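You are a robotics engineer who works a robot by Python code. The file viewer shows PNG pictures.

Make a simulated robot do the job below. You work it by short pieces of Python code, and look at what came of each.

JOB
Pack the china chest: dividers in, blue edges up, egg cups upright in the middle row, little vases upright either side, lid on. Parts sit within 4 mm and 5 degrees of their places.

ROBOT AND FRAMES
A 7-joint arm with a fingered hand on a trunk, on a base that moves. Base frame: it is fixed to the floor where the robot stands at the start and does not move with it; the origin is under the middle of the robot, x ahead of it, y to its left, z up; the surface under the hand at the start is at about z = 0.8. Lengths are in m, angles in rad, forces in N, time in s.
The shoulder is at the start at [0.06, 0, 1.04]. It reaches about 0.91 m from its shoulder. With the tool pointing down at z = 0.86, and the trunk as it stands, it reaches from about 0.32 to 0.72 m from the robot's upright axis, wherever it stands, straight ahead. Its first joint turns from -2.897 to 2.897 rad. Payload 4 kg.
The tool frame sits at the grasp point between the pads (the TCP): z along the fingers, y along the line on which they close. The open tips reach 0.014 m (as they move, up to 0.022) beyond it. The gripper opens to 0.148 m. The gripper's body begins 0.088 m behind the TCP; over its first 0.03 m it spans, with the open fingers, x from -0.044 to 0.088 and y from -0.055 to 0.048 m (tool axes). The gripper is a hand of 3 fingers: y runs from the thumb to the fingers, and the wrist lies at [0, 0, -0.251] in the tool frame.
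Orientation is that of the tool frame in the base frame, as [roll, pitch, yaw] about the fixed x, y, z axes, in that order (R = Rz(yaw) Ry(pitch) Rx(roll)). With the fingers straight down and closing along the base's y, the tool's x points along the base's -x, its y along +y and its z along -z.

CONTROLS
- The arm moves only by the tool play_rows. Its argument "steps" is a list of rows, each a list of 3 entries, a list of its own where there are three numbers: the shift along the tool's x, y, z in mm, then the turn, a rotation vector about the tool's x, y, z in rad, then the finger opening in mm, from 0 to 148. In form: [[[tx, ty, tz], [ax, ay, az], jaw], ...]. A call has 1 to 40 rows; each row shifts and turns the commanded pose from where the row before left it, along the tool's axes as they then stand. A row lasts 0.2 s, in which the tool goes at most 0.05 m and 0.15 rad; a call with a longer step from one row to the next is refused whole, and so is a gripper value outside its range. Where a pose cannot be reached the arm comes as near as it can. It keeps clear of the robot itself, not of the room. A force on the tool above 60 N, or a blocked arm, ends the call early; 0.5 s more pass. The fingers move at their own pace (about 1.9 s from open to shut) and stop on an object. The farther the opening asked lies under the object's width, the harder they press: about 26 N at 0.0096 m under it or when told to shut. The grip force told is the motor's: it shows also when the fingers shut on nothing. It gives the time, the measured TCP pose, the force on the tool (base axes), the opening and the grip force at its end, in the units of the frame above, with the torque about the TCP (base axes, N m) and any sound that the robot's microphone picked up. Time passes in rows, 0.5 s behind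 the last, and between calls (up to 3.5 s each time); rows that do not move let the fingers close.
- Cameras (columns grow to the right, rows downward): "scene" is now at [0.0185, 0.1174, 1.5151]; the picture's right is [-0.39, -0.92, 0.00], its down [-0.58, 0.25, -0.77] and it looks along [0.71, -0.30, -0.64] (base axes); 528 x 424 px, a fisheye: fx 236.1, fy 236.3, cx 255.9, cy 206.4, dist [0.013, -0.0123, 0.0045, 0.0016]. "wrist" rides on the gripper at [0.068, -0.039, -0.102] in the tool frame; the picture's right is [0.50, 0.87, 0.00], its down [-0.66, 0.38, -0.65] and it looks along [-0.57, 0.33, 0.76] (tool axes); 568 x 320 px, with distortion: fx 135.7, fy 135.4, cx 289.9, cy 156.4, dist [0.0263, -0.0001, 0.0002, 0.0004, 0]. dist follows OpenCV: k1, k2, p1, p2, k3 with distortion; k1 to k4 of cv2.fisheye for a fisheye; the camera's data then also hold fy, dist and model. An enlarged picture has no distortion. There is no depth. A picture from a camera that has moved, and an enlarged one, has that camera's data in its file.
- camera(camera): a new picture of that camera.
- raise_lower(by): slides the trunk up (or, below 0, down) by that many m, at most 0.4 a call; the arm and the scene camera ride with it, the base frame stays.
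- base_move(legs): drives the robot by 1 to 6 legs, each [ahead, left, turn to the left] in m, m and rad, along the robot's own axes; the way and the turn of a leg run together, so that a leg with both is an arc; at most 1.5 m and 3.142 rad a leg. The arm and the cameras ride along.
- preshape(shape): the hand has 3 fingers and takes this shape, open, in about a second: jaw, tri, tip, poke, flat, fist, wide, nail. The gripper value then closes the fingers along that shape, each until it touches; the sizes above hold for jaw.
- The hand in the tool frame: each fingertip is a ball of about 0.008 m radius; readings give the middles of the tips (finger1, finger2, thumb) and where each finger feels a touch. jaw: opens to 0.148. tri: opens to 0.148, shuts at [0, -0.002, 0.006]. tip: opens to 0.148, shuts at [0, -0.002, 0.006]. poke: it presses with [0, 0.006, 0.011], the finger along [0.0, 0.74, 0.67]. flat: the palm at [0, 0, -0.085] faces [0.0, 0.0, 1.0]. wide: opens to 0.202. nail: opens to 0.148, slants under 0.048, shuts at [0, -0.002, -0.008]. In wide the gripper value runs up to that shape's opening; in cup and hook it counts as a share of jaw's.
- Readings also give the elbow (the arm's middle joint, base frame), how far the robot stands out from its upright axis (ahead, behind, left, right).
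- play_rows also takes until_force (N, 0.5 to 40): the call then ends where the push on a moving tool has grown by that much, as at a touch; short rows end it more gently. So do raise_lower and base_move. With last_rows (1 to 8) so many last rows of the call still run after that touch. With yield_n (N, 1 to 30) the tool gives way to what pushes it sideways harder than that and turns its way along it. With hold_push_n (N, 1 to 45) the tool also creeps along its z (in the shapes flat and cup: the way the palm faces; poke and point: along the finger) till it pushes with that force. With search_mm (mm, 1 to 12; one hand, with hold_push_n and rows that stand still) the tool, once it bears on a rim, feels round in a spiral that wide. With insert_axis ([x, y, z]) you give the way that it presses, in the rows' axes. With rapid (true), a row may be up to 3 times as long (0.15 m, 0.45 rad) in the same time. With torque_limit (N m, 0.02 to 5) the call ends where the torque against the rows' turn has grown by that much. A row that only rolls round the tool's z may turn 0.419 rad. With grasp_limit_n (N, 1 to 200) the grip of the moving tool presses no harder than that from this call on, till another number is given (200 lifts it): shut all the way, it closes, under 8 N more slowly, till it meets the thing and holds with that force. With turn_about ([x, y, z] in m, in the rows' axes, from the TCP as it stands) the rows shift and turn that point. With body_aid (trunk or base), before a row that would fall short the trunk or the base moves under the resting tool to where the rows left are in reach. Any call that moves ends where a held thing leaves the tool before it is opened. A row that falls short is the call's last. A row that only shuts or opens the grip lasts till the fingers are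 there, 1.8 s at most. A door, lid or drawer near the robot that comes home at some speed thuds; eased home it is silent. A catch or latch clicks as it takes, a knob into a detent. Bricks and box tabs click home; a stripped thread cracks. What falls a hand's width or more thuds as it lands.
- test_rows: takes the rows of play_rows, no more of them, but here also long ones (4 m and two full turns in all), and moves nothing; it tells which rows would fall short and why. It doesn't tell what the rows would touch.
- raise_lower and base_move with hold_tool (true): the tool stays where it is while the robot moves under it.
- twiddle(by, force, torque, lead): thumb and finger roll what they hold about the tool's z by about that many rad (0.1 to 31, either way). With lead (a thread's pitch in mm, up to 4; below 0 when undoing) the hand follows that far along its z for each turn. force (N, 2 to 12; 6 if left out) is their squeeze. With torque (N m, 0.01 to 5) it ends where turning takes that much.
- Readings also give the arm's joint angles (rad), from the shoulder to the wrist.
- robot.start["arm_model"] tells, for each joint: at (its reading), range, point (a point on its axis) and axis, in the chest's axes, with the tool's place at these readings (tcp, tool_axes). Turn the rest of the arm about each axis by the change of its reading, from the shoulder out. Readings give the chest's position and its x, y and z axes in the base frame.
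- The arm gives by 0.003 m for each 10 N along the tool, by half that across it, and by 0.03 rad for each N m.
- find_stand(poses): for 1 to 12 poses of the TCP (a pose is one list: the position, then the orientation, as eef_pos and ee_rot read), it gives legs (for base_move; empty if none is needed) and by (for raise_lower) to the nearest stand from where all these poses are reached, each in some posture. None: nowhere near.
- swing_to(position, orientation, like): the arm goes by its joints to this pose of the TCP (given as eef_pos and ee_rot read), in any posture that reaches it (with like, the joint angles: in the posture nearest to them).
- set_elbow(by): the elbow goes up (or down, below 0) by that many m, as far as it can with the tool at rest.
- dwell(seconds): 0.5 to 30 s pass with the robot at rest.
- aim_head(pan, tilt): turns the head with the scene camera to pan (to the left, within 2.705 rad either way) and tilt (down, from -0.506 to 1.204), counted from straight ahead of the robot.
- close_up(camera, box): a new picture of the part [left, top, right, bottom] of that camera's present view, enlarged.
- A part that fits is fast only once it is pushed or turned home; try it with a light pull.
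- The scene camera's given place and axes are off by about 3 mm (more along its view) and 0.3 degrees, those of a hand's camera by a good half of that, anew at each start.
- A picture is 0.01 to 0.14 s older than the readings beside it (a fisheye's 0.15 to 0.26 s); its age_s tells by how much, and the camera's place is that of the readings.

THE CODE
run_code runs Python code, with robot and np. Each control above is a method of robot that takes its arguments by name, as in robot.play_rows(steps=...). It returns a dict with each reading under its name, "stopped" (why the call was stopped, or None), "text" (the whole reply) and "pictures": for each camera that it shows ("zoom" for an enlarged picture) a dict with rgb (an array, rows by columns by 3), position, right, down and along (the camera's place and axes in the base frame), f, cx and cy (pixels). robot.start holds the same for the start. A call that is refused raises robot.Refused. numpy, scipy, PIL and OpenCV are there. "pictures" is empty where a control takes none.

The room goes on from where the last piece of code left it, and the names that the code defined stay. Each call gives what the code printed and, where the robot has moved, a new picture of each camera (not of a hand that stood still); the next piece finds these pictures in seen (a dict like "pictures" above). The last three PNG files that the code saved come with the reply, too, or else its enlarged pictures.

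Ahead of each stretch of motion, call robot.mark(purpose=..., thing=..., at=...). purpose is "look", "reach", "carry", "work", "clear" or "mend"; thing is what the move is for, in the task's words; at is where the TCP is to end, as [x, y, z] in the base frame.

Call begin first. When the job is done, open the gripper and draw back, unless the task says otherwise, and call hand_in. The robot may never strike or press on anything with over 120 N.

Request:
begin()

```text
The code runs in /workdir/runs/start0.
time_s: 0.0
eef_pos: [0.3779, 0.0629, 1.058]
ee_rot: [-3.139, 0.002, 3.141]
contact_force: [0.2, 0.0, 0.1]
wrist_torque: [0.04, -0.01, 0.0]
finger_gap: 0.1479
gripper_force: 0.0
shape: jaw
fingertips: [[0.0713, 0.0411, 0.0055], [-0.0707, 0.0411, 0.0059], [-0.001, -0.0822, 0.0066]]
joint angles: [-0.147, -0.093, 0.047, 1.99, 0.003, 1.243, -1.379]
elbow: [0.0631, 0.0029, 1.3789]
trunk travel left (down, up): [-0.475, 0.115]
robot x, y, heading: [0.0029, -0.0041, 0.003]
stands out: [0.46, 0.285, 0.309, 0.261]
chest position: [-0.0004, 0.0004, 1.0394]
chest axes: [[1.0, 0.0, 0.0], [0.0, 1.0, -0.0001], [0.0, 0.0001, 1.0]]
head pan, tilt: [-0.405, 0.688]
at 0 s; pictures: scene, wrist
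```

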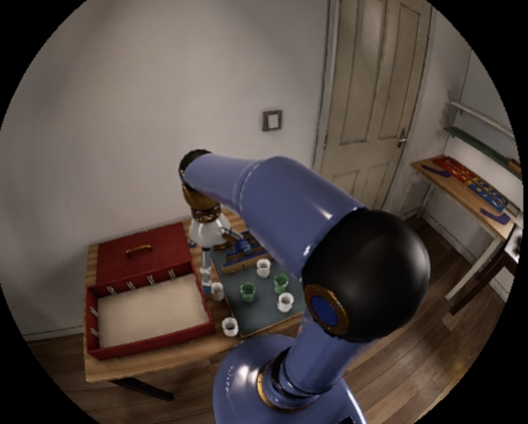

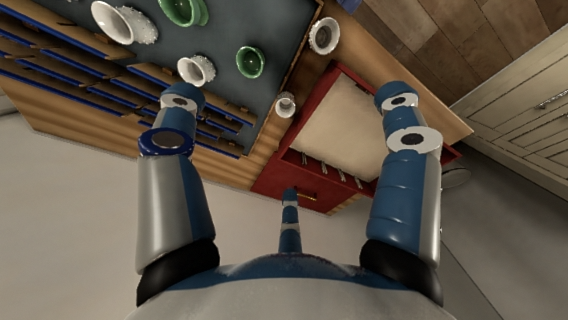

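```python
import numpy as np, cv2, json
from PIL import Image
print(robot.start.keys())
print(robot.start['arm_model'])
for k,v in robot.start['pictures'].items():
    print(k,{a:(b if a!='rgb' else b.shape) for a,b in v.items()})
def save(p,name,s=1):
    im=Image.fromarray(np.asarray(p['rgb']).astype(np.uint8))
    if s!=1: im=im.resize((int(im.width*s),int(im.height*s)),Image.LANCZOS)
    im.save(name)
r=robot.close_up(camera='scene',box=[70,200,230,380]); z1=r['pictures']['zoom']; save(z1,'z1.png')
print(r['text'])
print({a:(b if a!='rgb' else b.shape) for a,b in z1.items()})
r=robot.close_up(camera='scene',box=[190,215,320,345]); z2=r['pictures']['zoom']; save(z2,'z2.png')
r=robot.close_up(camera='wrist',box=[0,0,284,200]); z3=r['pictures']['zoom']; save(z3,'z3.png')
```

```text
dict_keys(['stopped', 'text', 'time_s', 'eef_pos', 'ee_rot', 'contact_force', 'wrist_torque', 'finger_gap', 'gripper_force', 'shape', 'fingertips', 'joint angles', 'elbow', 'trunk travel left (down, up)', 'robot x, y, heading', 'stands out', 'chest position', 'chest axes', 'head pan, tilt', 'pictures', 'arm_model'])
{'at': [-0.14608, -0.09163, 0.04765, 1.99002, 0.00332, 1.24233, -1.37794], 'range': [[-2.86234, 2.86234], [-1.46608, 2.05949], [-2.56563, 2.56563], [0.03491, 2.56563], [-2.86234, 2.86234], [-2.00713, 2.00713], [-3.00197, 3.00197]], 'point': [[0.06, -0.0001, -0.1617], [0.06, -0.0001, 0.0002], [0.0508, -0.0014, 0.1008], [0.0652, 0.0024, 0.3387], [0.1729, 0.0235, 0.34], [0.3773, 0.0633, 0.2692], [0.3773, 0.0632, 0.1992]], 'axis': [[0.0, 0.0001, -1.0], [-0.1455, 0.9894, 0.0001], [-0.0906, -0.0134, 0.9958], [-0.1923, 0.9813, -0.0043], [0.9294, 0.1807, -0.3217], [-0.1912, 0.9815, -0.0011], [0.001, -0.0009, -1.0]], 'slides': [False, False, False, False, False, False, False], 'tcp': [0.3775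, 0.063, 0.0186], 'tool_axes': [[-1.0, 0.0004, -0.001], [0.0004, 1.0, -0.0009], [0.001, -0.0009, -1.0]]}
scene {'position': array([0.0185, 0.1174, 1.5151]), 'right': array([-3.936e-01, -9.193e-01,  1.000e-04]), 'down': array([-0.5839,  0.2499, -0.7724]), 'along': array([ 0.71  , -0.304 , -0.6352]), 'f': 236.1, 'cx': 255.9, 'cy': 206.4, 'fy': 236.3, 'dist': array([ 0.013 , -0.0123,  0.0045,  0.0016]), 'model': 'fisheye', 'age_s': 0.197, 'rgb': (424, 528, 3)}
wrist {'position': array([0.3095, 0.0239, 1.1601]), 'right': array([-0.5007,  0.8656, -0.0018]), 'down': array([0.6533, 0.3793, 0.6553]), 'along': array([ 0.5679,  0.3269, -0.7554]), 'f': 135.7, 'cx': 289.9, 'cy': 156.4, 'fy': 135.4, 'dist': array([ 0.0263, -0.0001,  0.0002,  0.0004,  0.    ]), 'model': 'radial', 'age_s': 0.035, 'rgb': (320, 568, 3)}
1.75 times; it has an f, cx and cy of its own
{'position': array([0.0185, 0.1174, 1.5151]), 'right': array([-3.936e-01, -9.193e-01,  1.000e-04]), 'down': array([-0.5839,  0.2499, -0.7724]), 'along': array([ 0.71  , -0.304 , -0.6352]), 'f': 414.0, 'cx': 561.9, 'cy': 14.1, 'age_s': 0.197, 'rgb': (528, 528, 3)}
at 0 s; pictures: z1.png, z2.png, z3.png
```

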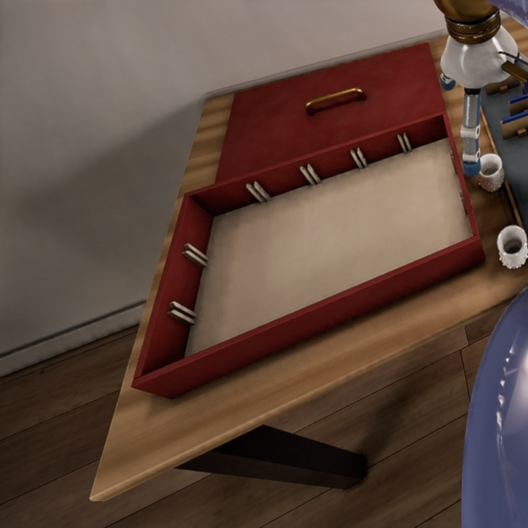

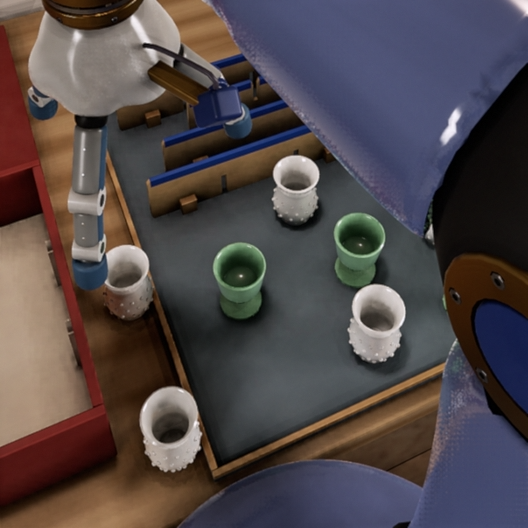

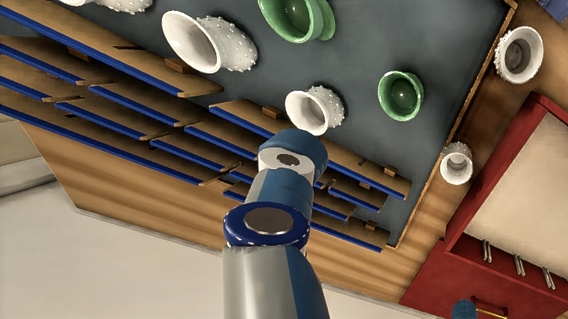

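```python
r=robot.close_up(camera='wrist',box=[0,0,142,100]); z4=r['pictures']['zoom']; save(z4,'z1.png',1.6)
r=robot.close_up(camera='wrist',box=[130,50,272,170]); z5=r['pictures']['zoom']; save(z5,'z2.png',1.6)
r=robot.close_up(camera='wrist',box=[240,0,500,230]); z6=r['pictures']['zoom']; save(z6,'z3.png',1.6)
for z in (z4,z5,z6): print({a:(b if a!='rgb' else b.shape) for a,b in z.items()})
```

```text
{'position': array([0.3095, 0.0239, 1.1601]), 'right': array([-0.5007,  0.8656, -0.0018]), 'down': array([0.6533, 0.3793, 0.6553]), 'along': array([ 0.5679,  0.3269, -0.7554]), 'f': 447.8, 'cx': 938.0, 'cy': 488.9, 'age_s': 0.035, 'rgb': (319, 568, 3)}
{'position': array([0.3095, 0.0239, 1.1601]), 'right': array([-0.5007,  0.8656, -0.0018]), 'down': array([0.6533, 0.3793, 0.6553]), 'along': array([ 0.5679,  0.3269, -0.7554]), 'f': 364.9, 'cx': 515.7, 'cy': 282.3, 'age_s': 0.035, 'rgb': (319, 568, 3)}
{'position': array([0.3095, 0.0239, 1.1601]), 'right': array([-0.5007,  0.8656, -0.0018]), 'down': array([0.6533, 0.3793, 0.6553]), 'along': array([ 0.5679,  0.3269, -0.7554]), 'f': 193.1, 'cx': 178.1, 'cy': 215.3, 'age_s': 0.035, 'rgb': (319, 568, 3)}
at 0 s; pictures: z1.png, z2.png, z3.png
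```

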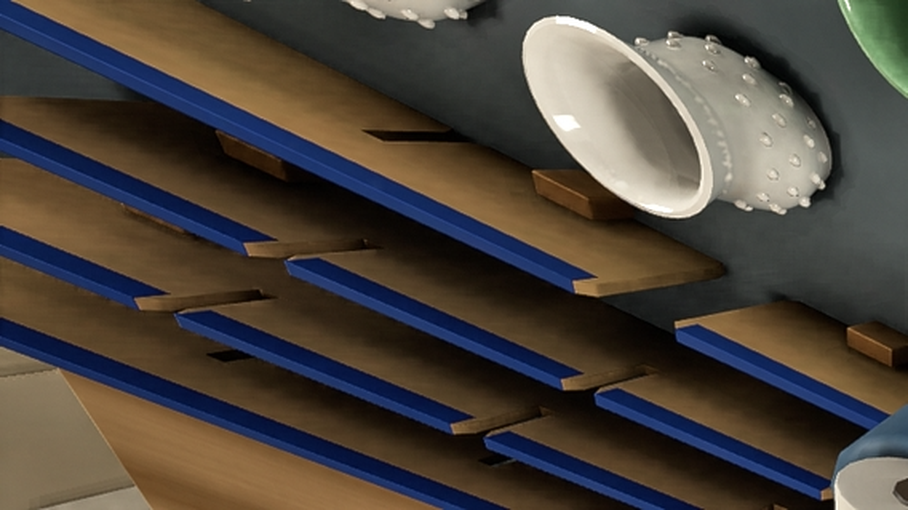

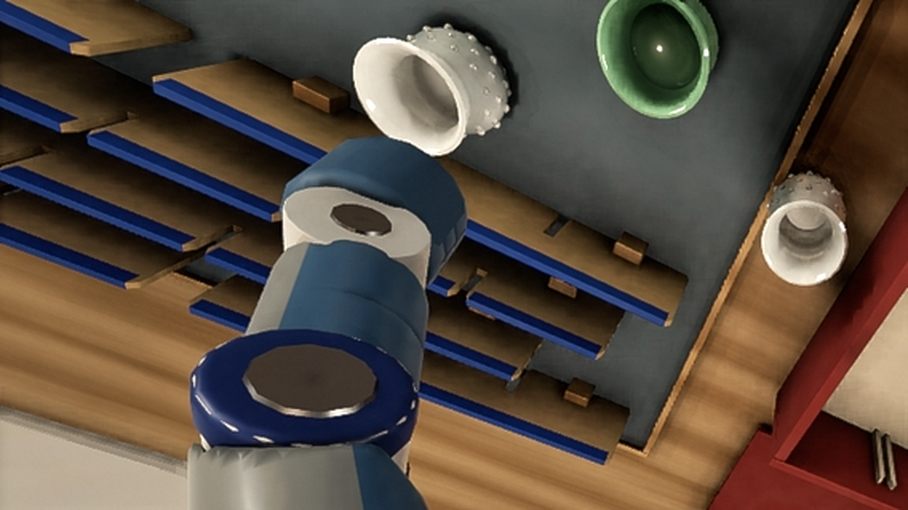

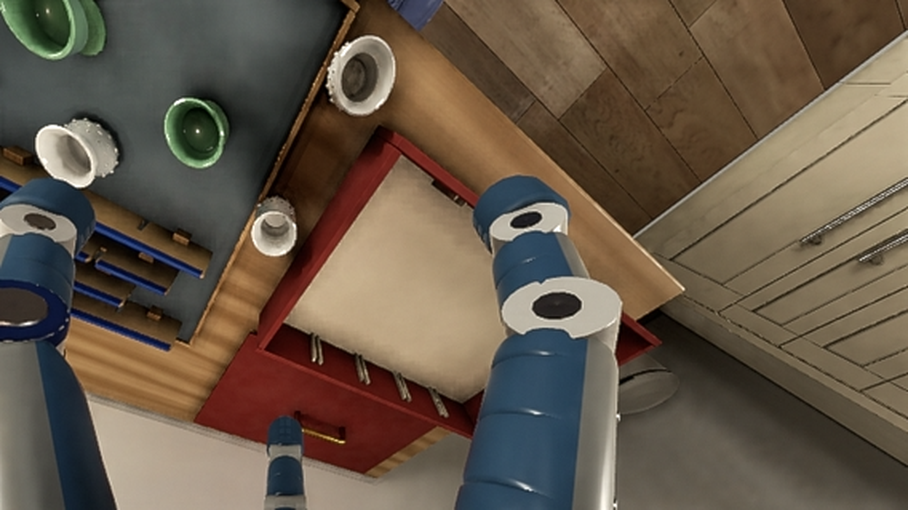

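```python
from scipy.spatial.transform import Rotation as Rot
from PIL import ImageDraw
def cam_R(p):
    R=np.array([p['right'],p['down'],p['along']],float)
    u,s,vt=np.linalg.svd(R); return u@vt
def proj(p,X):
    X=np.asarray(X,float); sh=X.shape[:-1]; X=X.reshape(-1,3)
    c=(X-np.asarray(p['position']))@cam_R(p).T
    fx=p['f']; fy=p.get('fy',fx); m=p.get('model')
    if m=='fisheye':
        r=np.hypot(c[:,0],c[:,1])+1e-12; th=np.arctan2(r,c[:,2]); k=p['dist']
        td=th*(1+k[0]*th**2+k[1]*th**4+k[2]*th**6+k[3]*th**8)
        x=c[:,0]/r*td; y=c[:,1]/r*td
    else:
        z=np.where(c[:,2]>1e-4,c[:,2],np.nan)
        x=c[:,0]/z; y=c[:,1]/z
        if m=='radial':
            k1,k2,p1,p2,k3=p['dist']; r2=x*x+y*y; g=1+k1*r2+k2*r2**2+k3*r2**3
            x,y=x*g+2*p1*x*y+p2*(r2+2*x*x), y*g+p1*(r2+2*y*y)+2*p2*x*y
    return np.stack([fx*x+p['cx'],fy*y+p['cy']],-1).reshape(sh+(2,))
def ray(p,uv):
    fx=p['f']; fy=p.get('fy',fx); m=p.get('model')
    x=(uv[0]-p['cx'])/fx; y=(uv[1]-p['cy'])/fy
    if m=='fisheye':
        td=np.hypot(x,y); th=td; k=p['dist']
        for _ in range(20): th=td/(1+k[0]*th**2+k[1]*th**4+k[2]*th**6+k[3]*th**8)
        d=np.array([x/td*np.sin(th),y/td*np.sin(th),np.cos(th)])
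    else:
        if m=='radial':
            k1,k2,p1,p2,k3=p['dist']; x0,y0=x,y
            for _ in range(30):
                r2=x*x+y*y; g=1+k1*r2+k2*r2**2+k3*r2**3
                x,y=(x0-2*p1*x*y-p2*(r2+2*x*x))/g,(y0-p1*(r2+2*y*y)-2*p2*x*y)/g
        d=np.array([x,y,1.]); d/=np.linalg.norm(d)
    return cam_R(p).T@d
def onz(p,uv,z):
    d=ray(p,uv); o=np.asarray(p['position']); return o+d*(z-o[2])/d[2]
def tri(obs):
    A=np.zeros((3,3)); b=np.zeros(3)
    for p,uv in obs:
        d=ray(p,uv); M=np.eye(3)-np.outer(d,d); A+=M; b+=M@np.asarray(p['position'])
    X=np.linalg.solve(A,b)
    res=[np.linalg.norm(np.cross(X-np.asarray(p['position']),ray(p,uv))) for p,uv in obs]
    return X,np.round(res,4)
def ortho(ps,z,xr,yr,res,name=None,grid=0.05):
    # up=+x, left=+y
    if isinstance(ps,dict): ps=[ps]
    xs=np.arange(xr[1],xr[0],-res); ys=np.arange(yr[1],yr[0],-res)
    X=np.stack([np.repeat(xs[:,None],len(ys),1),np.repeat(ys[None,:],len(xs),0),np.full((len(xs),len(ys)),z)],-1)
    out=np.zeros(X.shape,np.uint8)
    for p in ps:
        uv=np.nan_to_num(proj(p,X),nan=-10).astype(np.float32)
        im=np.asarray(p['rgb']).astype(np.uint8)
        o=cv2.remap(im,uv[...,0],uv[...,1],cv2.INTER_CUBIC)
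        ok=(uv[...,0]>=0)&(uv[...,0]<=im.shape[1]-1)&(uv[...,1]>=0)&(uv[...,1]<=im.shape[0]-1)
        out[ok]=o[ok]
    if name:
        im=Image.fromarray(out); d=ImageDraw.Draw(im,'RGBA')
        if grid:
            for x in np.arange(np.ceil(xr[0]/grid)*grid,xr[1],grid):
                r=(xr[1]-x)/res; d.line([(0,r),(im.width,r)],fill=(255,255,0,70)); d.text((2,r),f'{x:.2f}',fill=(255,255,0,255))
            for y in np.arange(np.ceil(yr[0]/grid)*grid,yr[1],grid):
                c=(yr[1]-y)/res; d.line([(c,0),(c,im.height)],fill=(255,255,0,70)); d.text((c+2,2),f'{y:.2f}',fill=(255,255,0,255))
        im.save(name)
    return out
S0=robot.start['pictures']['scene']; W0=robot.start['pictures']['wrist']
ortho([S0,z1,z2],0.8,(0.15,0.95),(-0.55,0.6),0.001,'z1.png')
ortho([W0,z3,z6,z4,z5],0.8,(0.15,0.95),(-0.55,0.6),0.001,'z2.png')
```

```text
at 0 s; pictures: z1.png, z2.png
```

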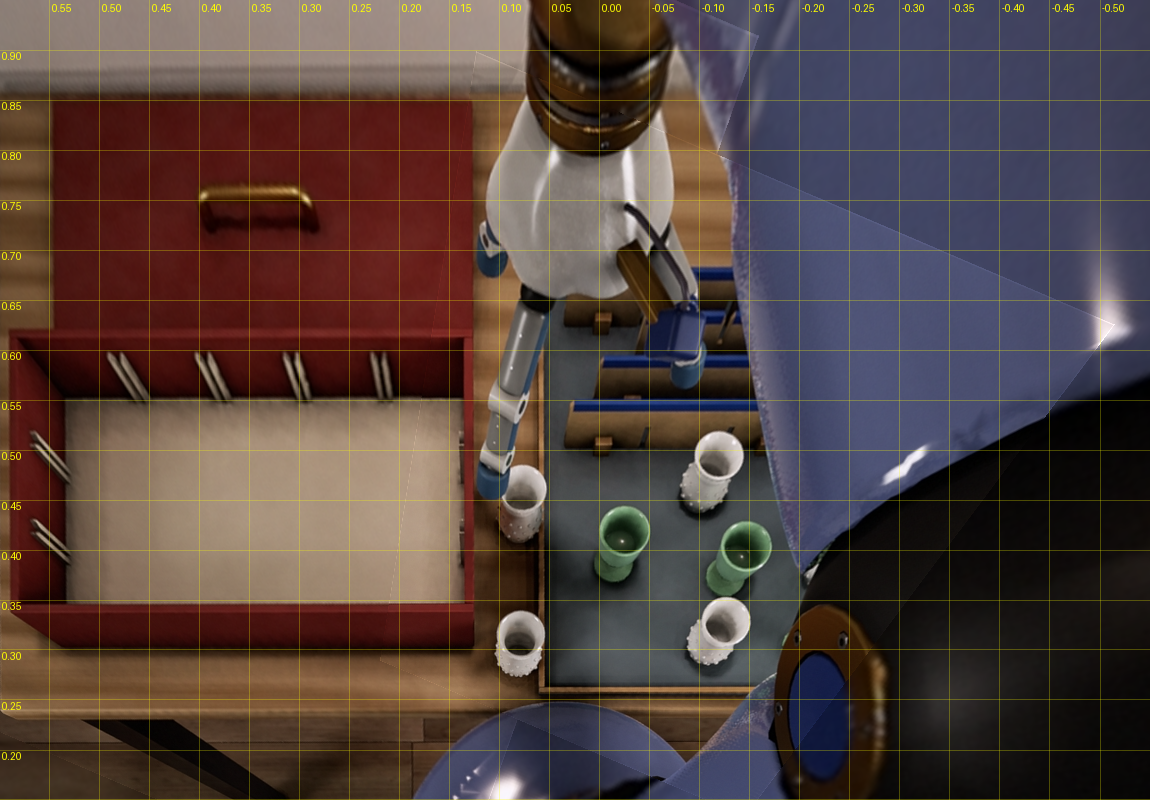

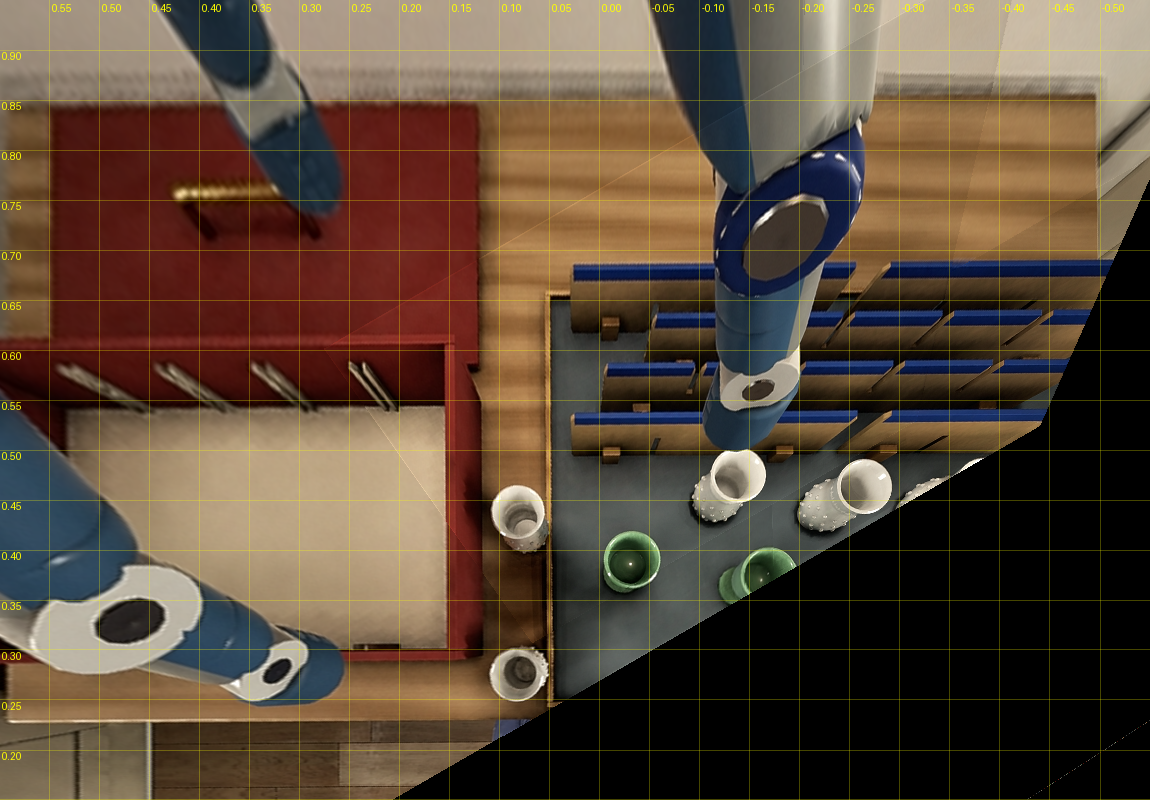

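```python
def zoom(cam,box,name=None,s=1):
    r=robot.close_up(camera=cam,box=[int(round(b)) for b in box]); z=r['pictures']['zoom']
    if name: save(z,name,s)
    return z
def zoom_at(cam,p,X,half,name=None,s=1):
    u,v=proj(p,X); H,W=p['rgb'].shape[:2]
    hy=half if cam=='scene' else half*320/568
    box=[max(0,u-half),max(0,v-hy),min(W,u+half),min(H,v+hy)]
    return zoom(cam,box,name,s)
a1=zoom('scene',[80,275,145,340],'z1.png',1.8)
a2=zoom('scene',[145,255,215,325],'z2.png',1.8)
a3=zoom('scene',[185,265,255,340],'z3.png',1.8)
for z in (a1,a2,a3): print({a:(b if a!='rgb' else b.shape) for a,b in z.items()})
```

```text
{'position': array([0.0185, 0.1174, 1.5151]), 'right': array([-3.936e-01, -9.193e-01,  1.000e-04]), 'down': array([-0.5839,  0.2499, -0.7724]), 'along': array([ 0.71  , -0.304 , -0.6352]), 'f': 968.0, 'cx': 1033.6, 'cy': -284.6, 'age_s': 0.197, 'rgb': (528, 528, 3)}
{'position': array([0.0185, 0.1174, 1.5151]), 'right': array([-3.936e-01, -9.193e-01,  1.000e-04]), 'down': array([-0.5839,  0.2499, -0.7724]), 'along': array([ 0.71  , -0.304 , -0.6352]), 'f': 1369.0, 'cx': 767.1, 'cy': -288.5, 'age_s': 0.197, 'rgb': (528, 528, 3)}
{'position': array([0.0185, 0.1174, 1.5151]), 'right': array([-3.936e-01, -9.193e-01,  1.000e-04]), 'down': array([-0.5839,  0.2499, -0.7724]), 'along': array([ 0.71  , -0.304 , -0.6352]), 'f': 1313.1, 'cx': 494.8, 'cy': -332.0, 'age_s': 0.197, 'rgb': (528, 528, 3)}
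at 0 s; pictures: z1.png, z2.png, z3.png
```

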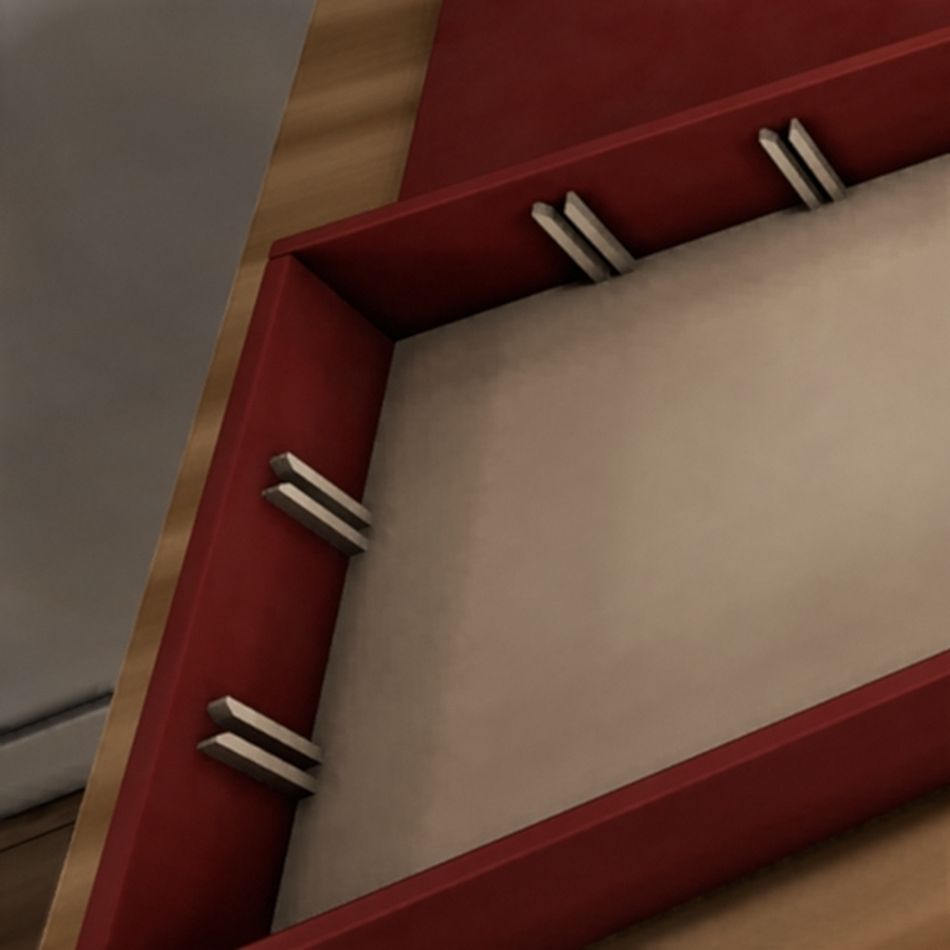

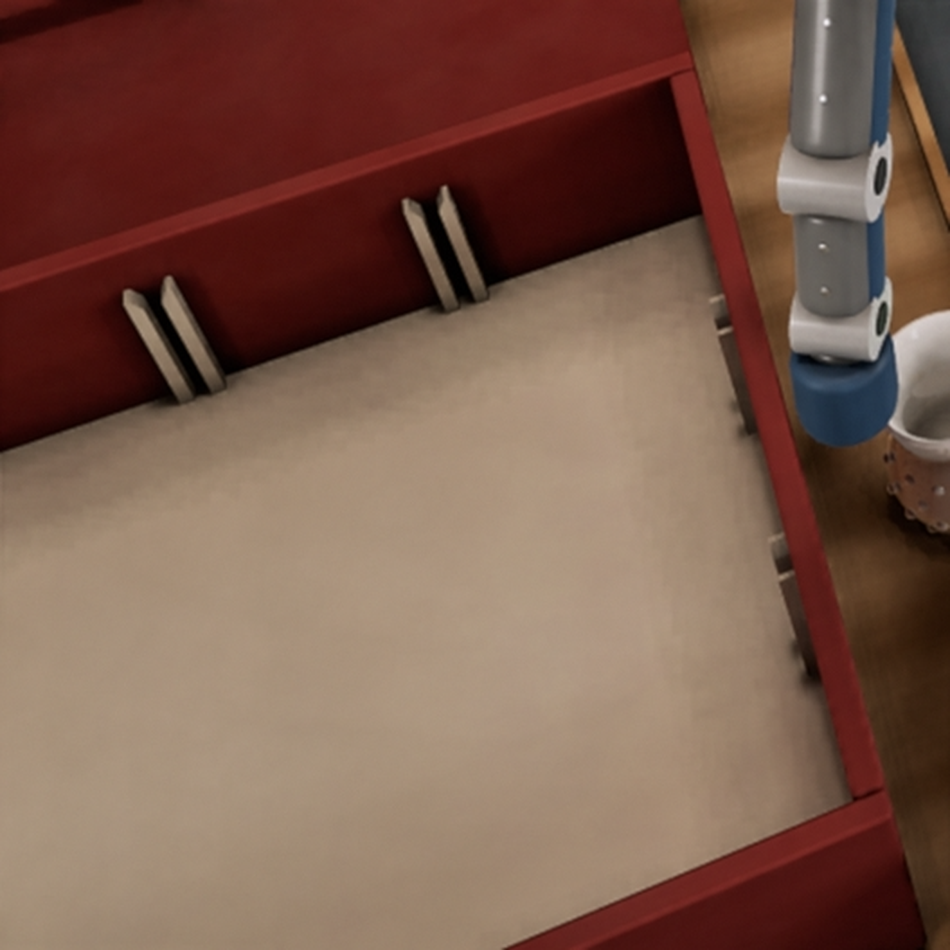

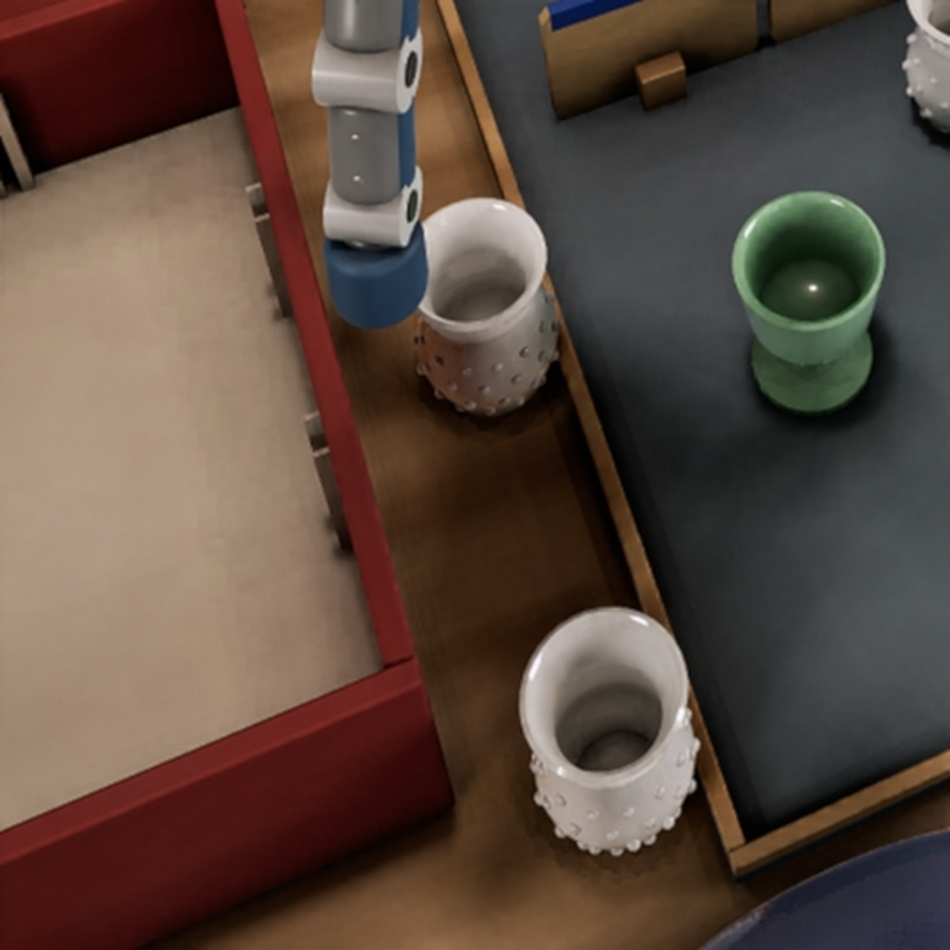

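```python
def tiles(cam,p,pts,half):
    out=[]
    for X in pts:
        u,v=proj(p,X); H,W=p['rgb'].shape[:2]
        if not (0<=u<W and 0<=v<H): continue
        out.append(zoom_at(cam,p,X,half))
    return out
def gridpts(xr,yr,z,step):
    nx=max(1,int(round((xr[1]-xr[0])/step))); ny=max(1,int(round((yr[1]-yr[0])/step)))
    return [[x,y,z] for x in np.linspace(xr[0],xr[1],nx+1) for y in np.linspace(yr[0],yr[1],ny+1)]
def sample(ps,X):
    # choose for each point the tile in which it lies most centrally / sharpest
    out=np.zeros(X.shape[:-1]+(3,),np.uint8); best=np.full(X.shape[:-1],-1e9)
    for p in ps:
        uv=np.nan_to_num(proj(p,X),nan=-1e4).astype(np.float32)
        im=np.asarray(p['rgb']).astype(np.uint8); H,W=im.shape[:2]
        m=np.minimum(np.minimum(uv[...,0],W-1-uv[...,0]),np.minimum(uv[...,1],H-1-uv[...,1]))
        sc=np.where(m>=1,p['f']+m*2,-1e10)
        ok=sc>best
        if not ok.any(): continue
        o=cv2.remap(im,np.clip(uv[...,0],-5,W+5),np.clip(uv[...,1],-5,H+5),cv2.INTER_CUBIC)
        out[ok]=o[ok]; best[ok]=sc[ok]
    return out
def ortho(ps,z,xr,yr,res,name=None,grid=0.05,gain=1.0,marks=()):
    if isinstance(ps,dict): ps=[ps]
    xs=np.arange(xr[1],xr[0],-res); ys=np.arange(yr[1],yr[0],-res)
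    X=np.stack([np.repeat(xs[:,None],len(ys),1),np.repeat(ys[None,:],len(xs),0),np.full((len(xs),len(ys)),z)],-1)
    out=sample(ps,X)
    im=Image.fromarray((255*(out/255.)**(1/gain)).astype(np.uint8)); d=ImageDraw.Draw(im,'RGBA')
    if grid:
        for x in np.arange(np.ceil(xr[0]/grid)*grid,xr[1],grid):
            r=(xr[1]-x)/res; d.line([(0,r),(im.width,r)],fill=(255,255,0,60)); d.text((2,r),f'{x:.3f}',fill=(255,255,0,255))
        for y in np.arange(np.ceil(yr[0]/grid)*grid,yr[1],grid):
            c=(yr[1]-y)/res; d.line([(c,0),(c,im.height)],fill=(255,255,0,60)); d.text((c+2,2),f'{y:.3f}',fill=(255,255,0,255))
    for m in marks:
        r=(xr[1]-m[0])/res; c=(yr[1]-m[1])/res
        d.line([(c-5,r),(c+5,r)],fill=(0,255,255,255)); d.line([(c,r-5),(c,r+5)],fill=(0,255,255,255))
        if len(m)>2 and m[2]: 
            q=m[2]/res; d.ellipse([c-q,r-q,c+q,r+q],outline=(0,255,255,200))
    if name: im.save(name)
    return im
TS0=[S0]+tiles('scene',S0,gridpts((0.3,0.8),(-0.1,0.54),0.83,0.12),36)
TW0=[W0]+tiles('wrist',W0,gridpts((0.3,0.8),(-0.4,0.54),0.83,0.1),45)
print(len(TS0),len(TW0))
ortho(TS0,0.87,(0.26,0.6),(0.08,0.58),0.0004,'z1.png',0.02,1.3)
ortho(TW0,0.87,(0.26,0.6),(0.08,0.58),0.0004,'z2.png',0.02,1.3)
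```

```text
31 54
at 0 s; pictures: z1.png, z2.png
```

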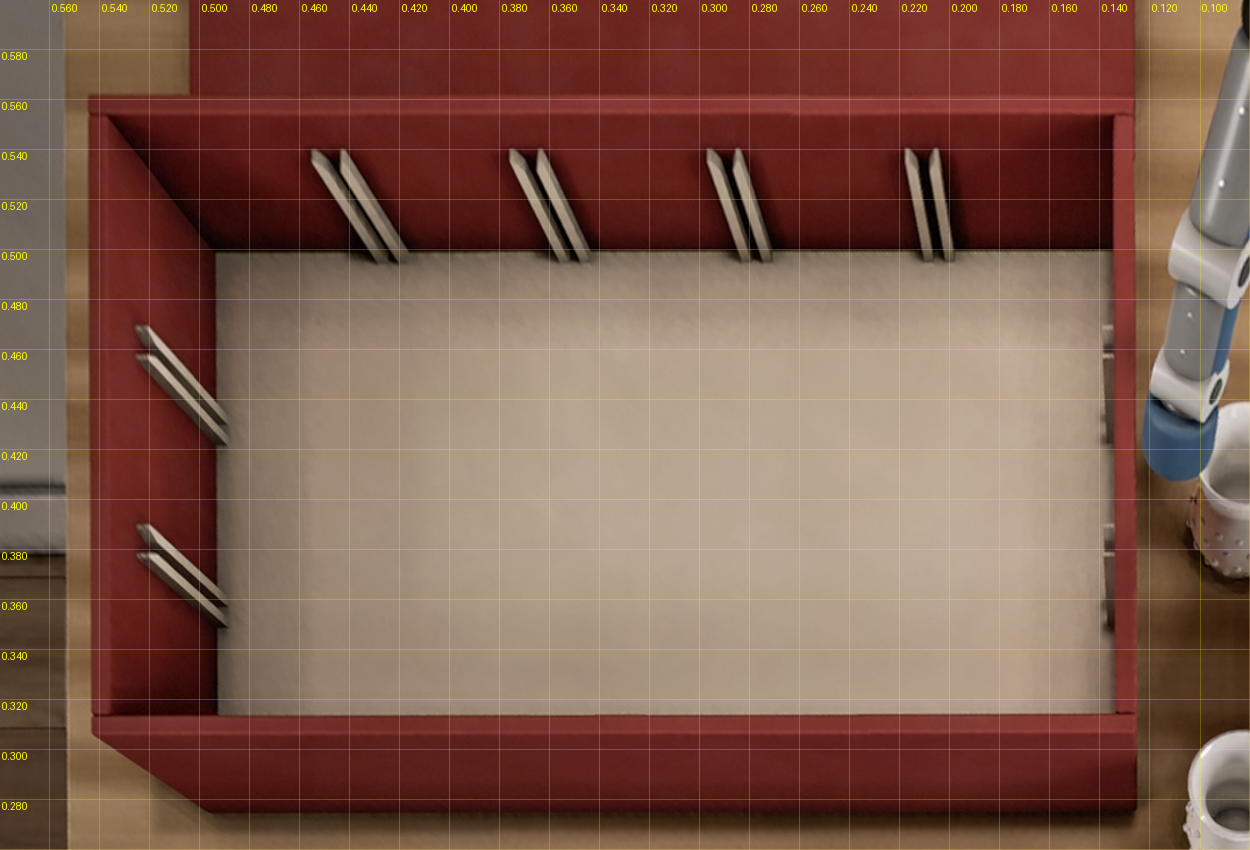

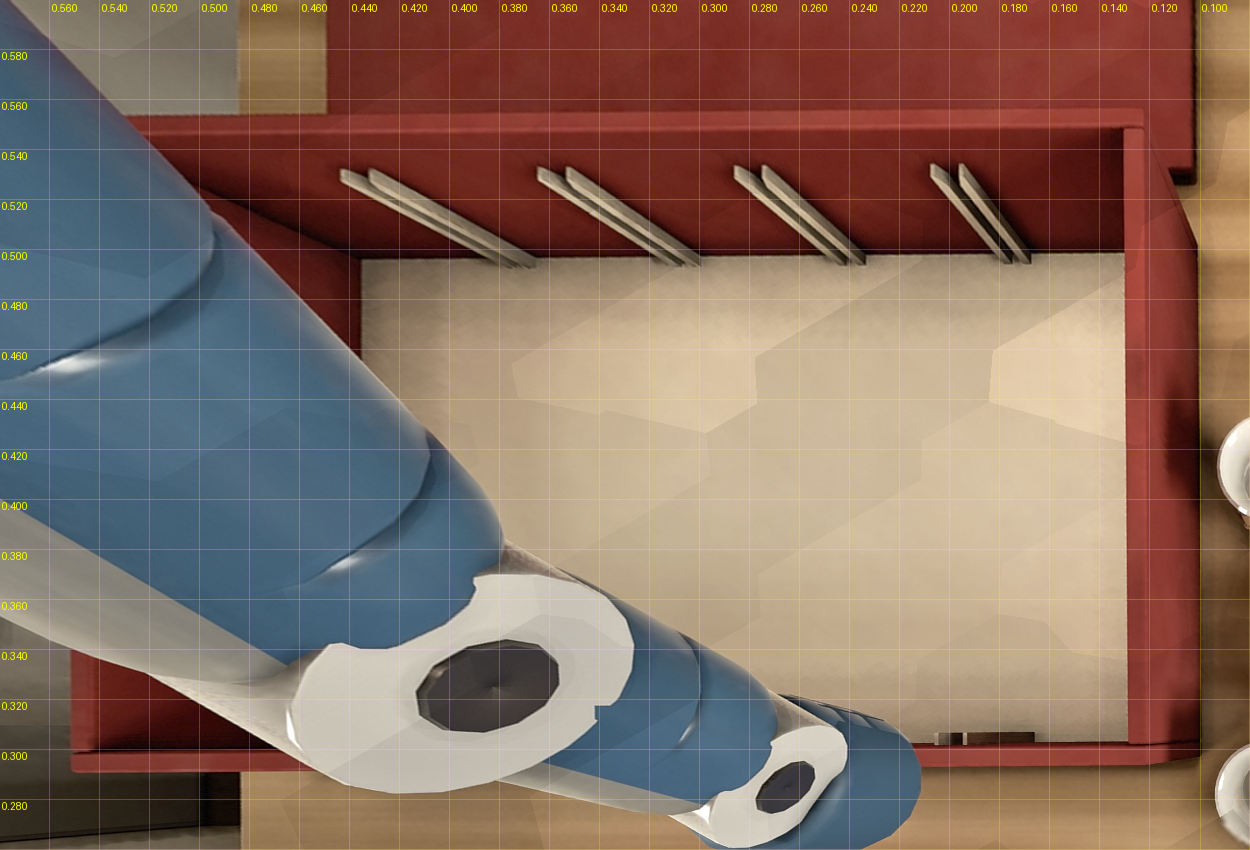

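```python
ortho(TS0,0.85,(0.42,0.68),(-0.42,0.08),0.0004,'z1.png',0.02,1.4)
ortho(TW0,0.85,(0.42,0.68),(-0.42,0.08),0.0004,'z2.png',0.02,1.4)
ortho(TS0,0.85,(0.55,0.85),(0.08,0.58),0.0004,'z3.png',0.02,1.4)
```

```text
at 0 s; pictures: z1.png, z2.png, z3.png
```

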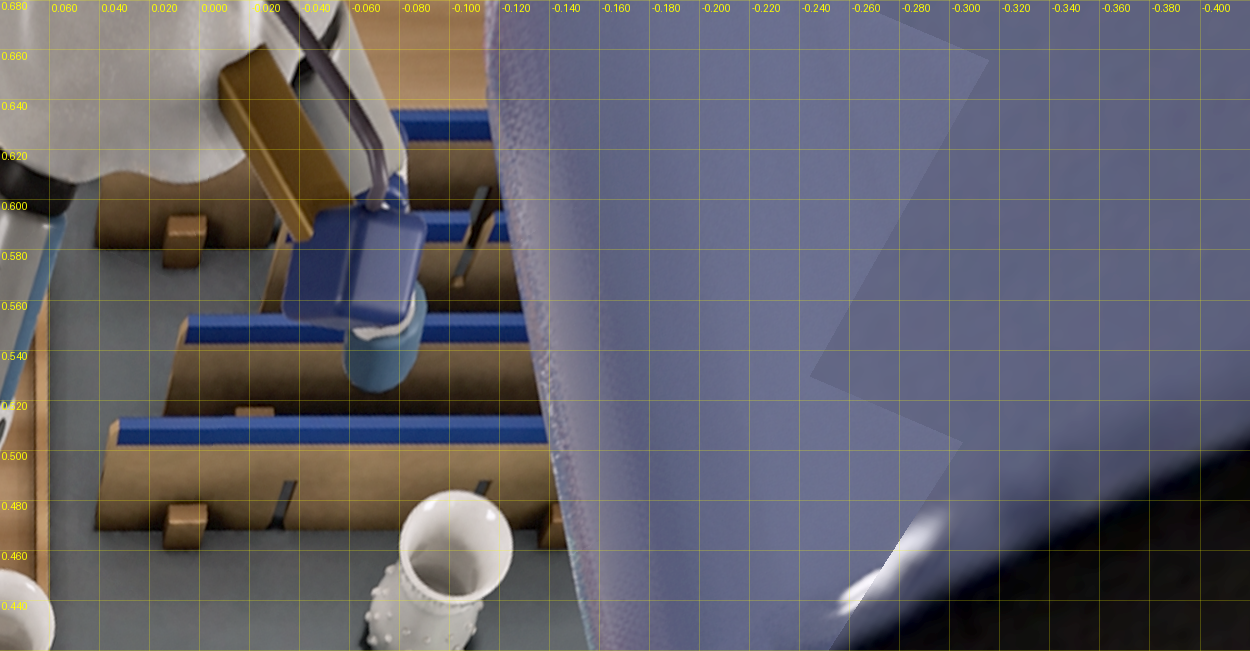

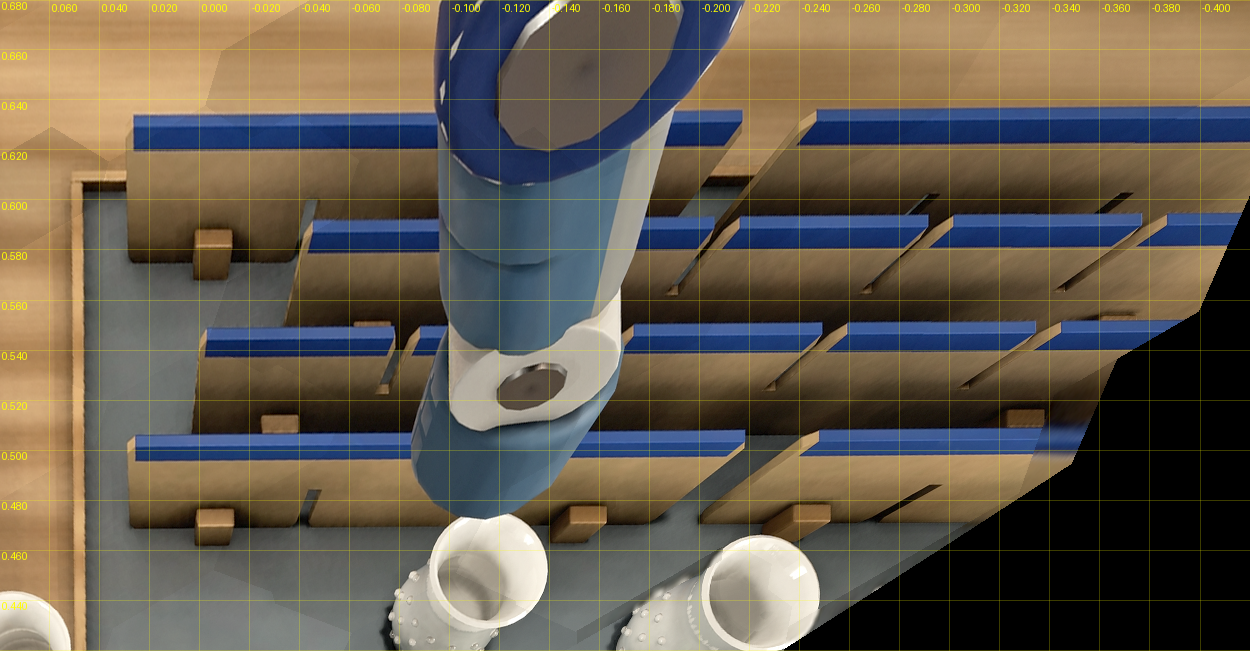

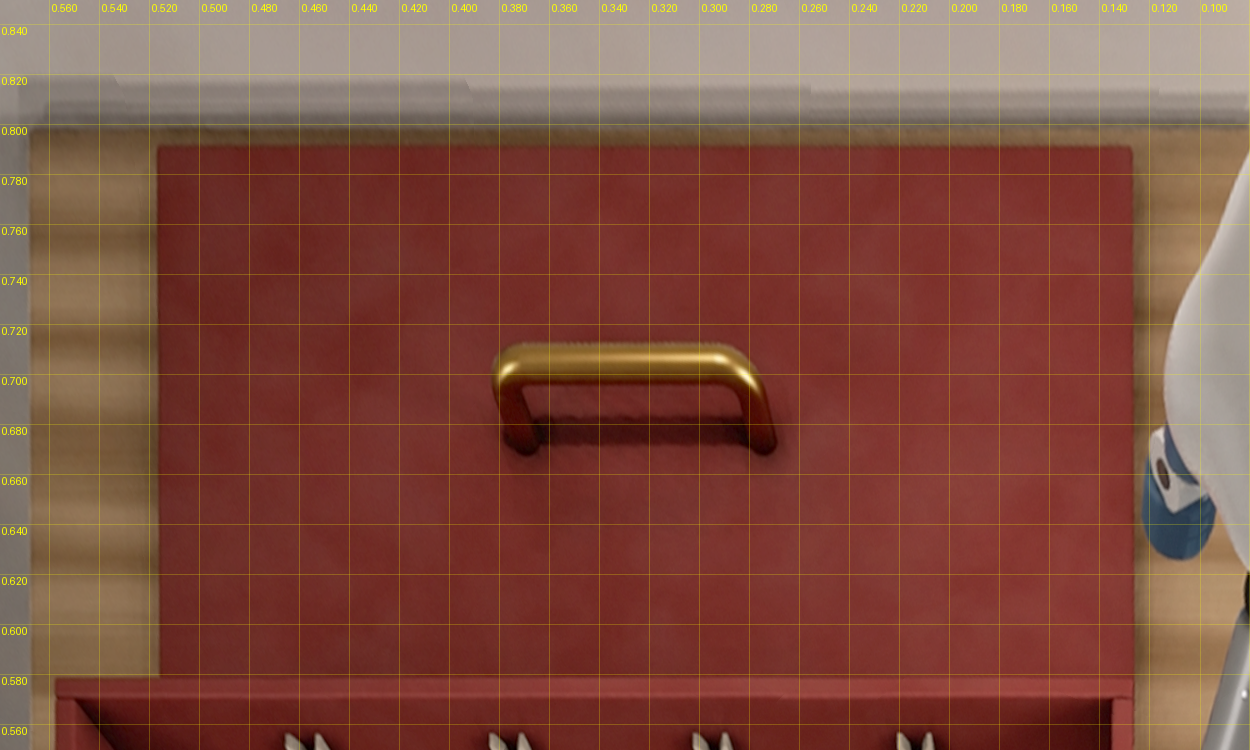

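```python
from scipy.spatial.transform import Slerp
ST={'r':robot.start,'jaw':148.0}
LOG=[]
def Rdown(psi):
    # psi=0: tool y along base +y, fingers down
    return Rot.from_euler('z',psi).as_matrix()@np.diag([-1.,1,-1])
def pose(r=None):
    r=r or ST['r']
    return np.array(r['eef_pos'],float),Rot.from_euler('xyz',r['ee_rot']).as_matrix()
def rounded(pts,rad):
    pts=[np.array(p,float) for p in pts]; out=[pts[0]]
    rads=list(rad) if np.iterable(rad) else [rad]*len(pts)
    for i in range(1,len(pts)-1):
        a,b,c=pts[i-1],pts[i],pts[i+1]; la=np.linalg.norm(b-a); lc=np.linalg.norm(c-b)
        if la<1e-6 or lc<1e-6: continue
        ra=min(rads[i-1],la*(0.5 if i>1 else 0.98)); rc=min(rads[i-1],lc*(0.5 if i<len(pts)-2 else 0.98))
        p0=b+(a-b)/la*ra; p2=b+(c-b)/lc*rc
        for t in np.linspace(0,1,21): out.append((1-t)**2*p0+2*t*(1-t)*b+t*t*p2)
    out.append(pts[-1]); return np.array(out)
def plan(wps,Rg=None,jaw=None,rad=0.05,turn=(0,1),jawspan=(0,1),vmax=0.046,v0=0.012,v1=0.008,acc=0.016,wmax=0.14,start=None):
    p0,R0=start or pose(); j0=ST['jaw']; jaw=j0 if jaw is None else jaw; Rg=R0 if Rg is None else Rg
    P=rounded([p0]+list(wps),rad); s=np.r_[0,np.cumsum(np.linalg.norm(np.diff(P,axis=0),axis=1))]; L=max(s[-1],1e-6)
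    rv=Rot.from_matrix(R0.T@Rg).as_rotvec(); ang=np.linalg.norm(rv)
    u=np.linspace(0,1,2001)
    def ramp(u,sp): 
        t=np.clip((u-sp[0])/(sp[1]-sp[0]),0,1); return 0.6*t+0.4*t*t*(3-2*t)
    fr=ramp(u,turn); dfr=np.abs(np.gradient(fr,u))*ang/L
    v=np.minimum(vmax,wmax/np.maximum(dfr,1e-9)); ds=L/2000
    v[0]=min(v[0],v0*0.5); v[-1]=min(v[-1],v1*0.5)
    for i in range(1,2001): v[i]=min(v[i],np.sqrt(v[i-1]**2+2*acc*ds))
    for i in range(1999,-1,-1): v[i]=min(v[i],np.sqrt(v[i+1]**2+2*acc*0.6*ds))
    T=np.r_[0,np.cumsum(ds/(0.5*(v[1:]+v[:-1])))]; n=max(1,int(np.ceil(T[-1])))
    us=np.interp(np.linspace(0,T[-1],n+1)[1:],T,u)
    poses=[]
    for q in us:
        p=np.array([np.interp(q*L,s,P[:,k]) for k in range(3)])
        R=R0@Rot.from_rotvec(rv*ramp(q,turn)).as_matrix()
        t=np.clip((q-jawspan[0])/(jawspan[1]-jawspan[0]),0,1)
        poses.append((p,R,j0+(jaw-j0)*t))
    return poses
def torows(poses,start=None):
    p,R=start or pose(); rows=[]
    for q,Q,j in poses:
        rows.append([[round(float(a),3) for a in R.T@(q-p)*1000],[round(float(a),5) for a in Rot.from_matrix(R.T@Q).as_rotvec()],round(float(j),1)])
        p,R=q,Q
    return rows
def show(r):
    p,R=pose(r); psi=np.arctan2(-R[0,1],R[1,1])
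    print('t',r['time_s'],'pos',np.round(p,4),'psi',round(float(psi),4),'zaxis',np.round(R[:,2],4),'F',r['contact_force'],'T',r['wrist_torque'],'gap',r['finger_gap'],'grip',r['gripper_force'],'stopped',r['stopped'])
def play(rows,quiet=False,**kw):
    r=robot.play_rows(steps=rows,**kw); ST['r']=r; ST['jaw']=rows[-1][2]; LOG.append((rows,kw,{k:v for k,v in r.items() if k!='pictures'}))
    if not quiet: show(r)
    extra=[l for l in r['text'].split('\n') if not any(l.startswith(k) for k in ('time_s','eef_pos','ee_rot','contact_force','wrist_torque','finger_gap','gripper_force','shape','fingertips','joint angles','elbow','trunk travel','robot x','stands out','chest ','head pan'))]
    if extra and not quiet: print('   ',' | '.join(extra))
    return r
def go(wps,Rg=None,jaw=None,kw={},**k):
    return play(torows(plan(wps,Rg,jaw,**k)),**kw)
RA=Rdown(-np.pi/2)
print(RA)
rows=torows(plan([[0.533,-0.198,0.965]],RA,32))
print(len(rows)); 
print(robot.test_rows(steps=rows)['text'])
def eul(R): return Rot.from_matrix(R).as_euler('xyz').tolist()
for P in ([0.533,-0.198,0.85],[0.575,-0.24,0.85],[0.615,-0.35,0.85],[0.615,-0.35,0.95],[0.42,0.45,0.96],[0.5,0.49,0.86],[0.5,0.49,0.95],[0.29,0.08,0.86],[0.29,0.08,0.95],[0.71,0.335,0.85]):
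    print(P,robot.test_rows(steps=torows([(np.array(P),RA,32)]))['text'])
```

```text
[[-2.22044605e-16  1.00000000e+00  0.00000000e+00]
 [ 1.00000000e+00  2.22044605e-16  0.00000000e+00]
 [ 0.00000000e+00  0.00000000e+00 -1.00000000e+00]]
14
every row is in reach
fingertips at the last pose, as now bent (base frame): [[0.574, -0.127, 0.959], [0.574, -0.269, 0.959], [0.451, -0.198, 0.959]]
[0.533, -0.198, 0.85] every row is in reach
fingertips at the last pose, as now bent (base frame): [[0.573, -0.126, 0.844], [0.573, -0.268, 0.844], [0.45, -0.197, 0.844]]
[0.575, -0.24, 0.85] every row is in reach
fingertips at the last pose, as now bent (base frame): [[0.615, -0.168, 0.844], [0.615, -0.31, 0.843], [0.492, -0.239, 0.844]]
[0.615, -0.35, 0.85] every row is in reach
fingertips at the last pose, as now bent (base frame): [[0.655, -0.278, 0.844], [0.655, -0.42, 0.843], [0.532, -0.349, 0.844]]
[0.615, -0.35, 0.95] would fall short: row 1 (row 1: the arm is stretched; short by 0.016 m and 0.052 rad; the last pose is in reach with the trunk moved by 0.05 m; with body_aid the robot looks for a place from which the rows are in reach)
fingertips at the last pose, as now bent (base frame): [[0.656, -0.279, 0.944], [0.656, -0.421, 0.943], [0.533, -0.35, 0.944]]
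[0.42, 0.45, 0.96] every row is in reach
fingertips at the last pose, as now bent (base frame): [[0.46, 0.521, 0.955], [0.46, 0.379, 0.955], [0.337, 0.45, 0.955]]
[0.5, 0.49, 0.86] every row is in reach
fingertips at the last pose, as now bent (base frame): [[0.54, 0.562, 0.855], [0.54, 0.42, 0.855], [0.417, 0.491, 0.855]]
[0.5, 0.49, 0.95] would fall short: row 1 (row 1: the arm is stretched; short by 0.016 m and 0.052 rad; the last pose is in reach with the trunk moved by 0.1 m; with body_aid the robot looks for a place from which the rows are in reach)
fingertips at the last pose, as now bent (base frame): [[0.54, 0.561, 0.945], [0.54, 0.419, 0.945], [0.417, 0.49, 0.945]]
[0.29, 0.08, 0.86] would fall short: row 1 (row 1: joint 4 at its end (1 is at the shoulder); short by 0.007 m and 0.052 rad; the last pose is in reach with the trunk moved by -0.05 m; with body_aid the robot looks for a place from which the rows are in reach)
fingertips at the last pose, as now bent (base frame): [[0.33, 0.152, 0.855], [0.33, 0.01, 0.854], [0.207, 0.081, 0.855]]
[0.29, 0.08, 0.95] every row is in reach
fingertips at the last pose, as now bent (base frame): [[0.331, 0.151, 0.945], [0.331, 0.009, 0.944], [0.208, 0.08, 0.945]]
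[0.71, 0.335, 0.85] would fall short: row 1 (row 1: the arm is stretched; short by 0.084 m and 0.279 rad; no clear posture reaches the last pose from here; it does with the base 0.2 m ahead and 0.0 to the left; it does with the tool turned by [0.367, -0.367, 0.0] rad about the base axes; with body_aid the robot looks for a place from which the rows are in reach)
fingertips at the last pose, as now bent (base frame): [[0.75, 0.407, 0.845], [0.75, 0.265, 0.844], [0.627, 0.336, 0.845]]
at 0 s; pictures: scene, wrist
```

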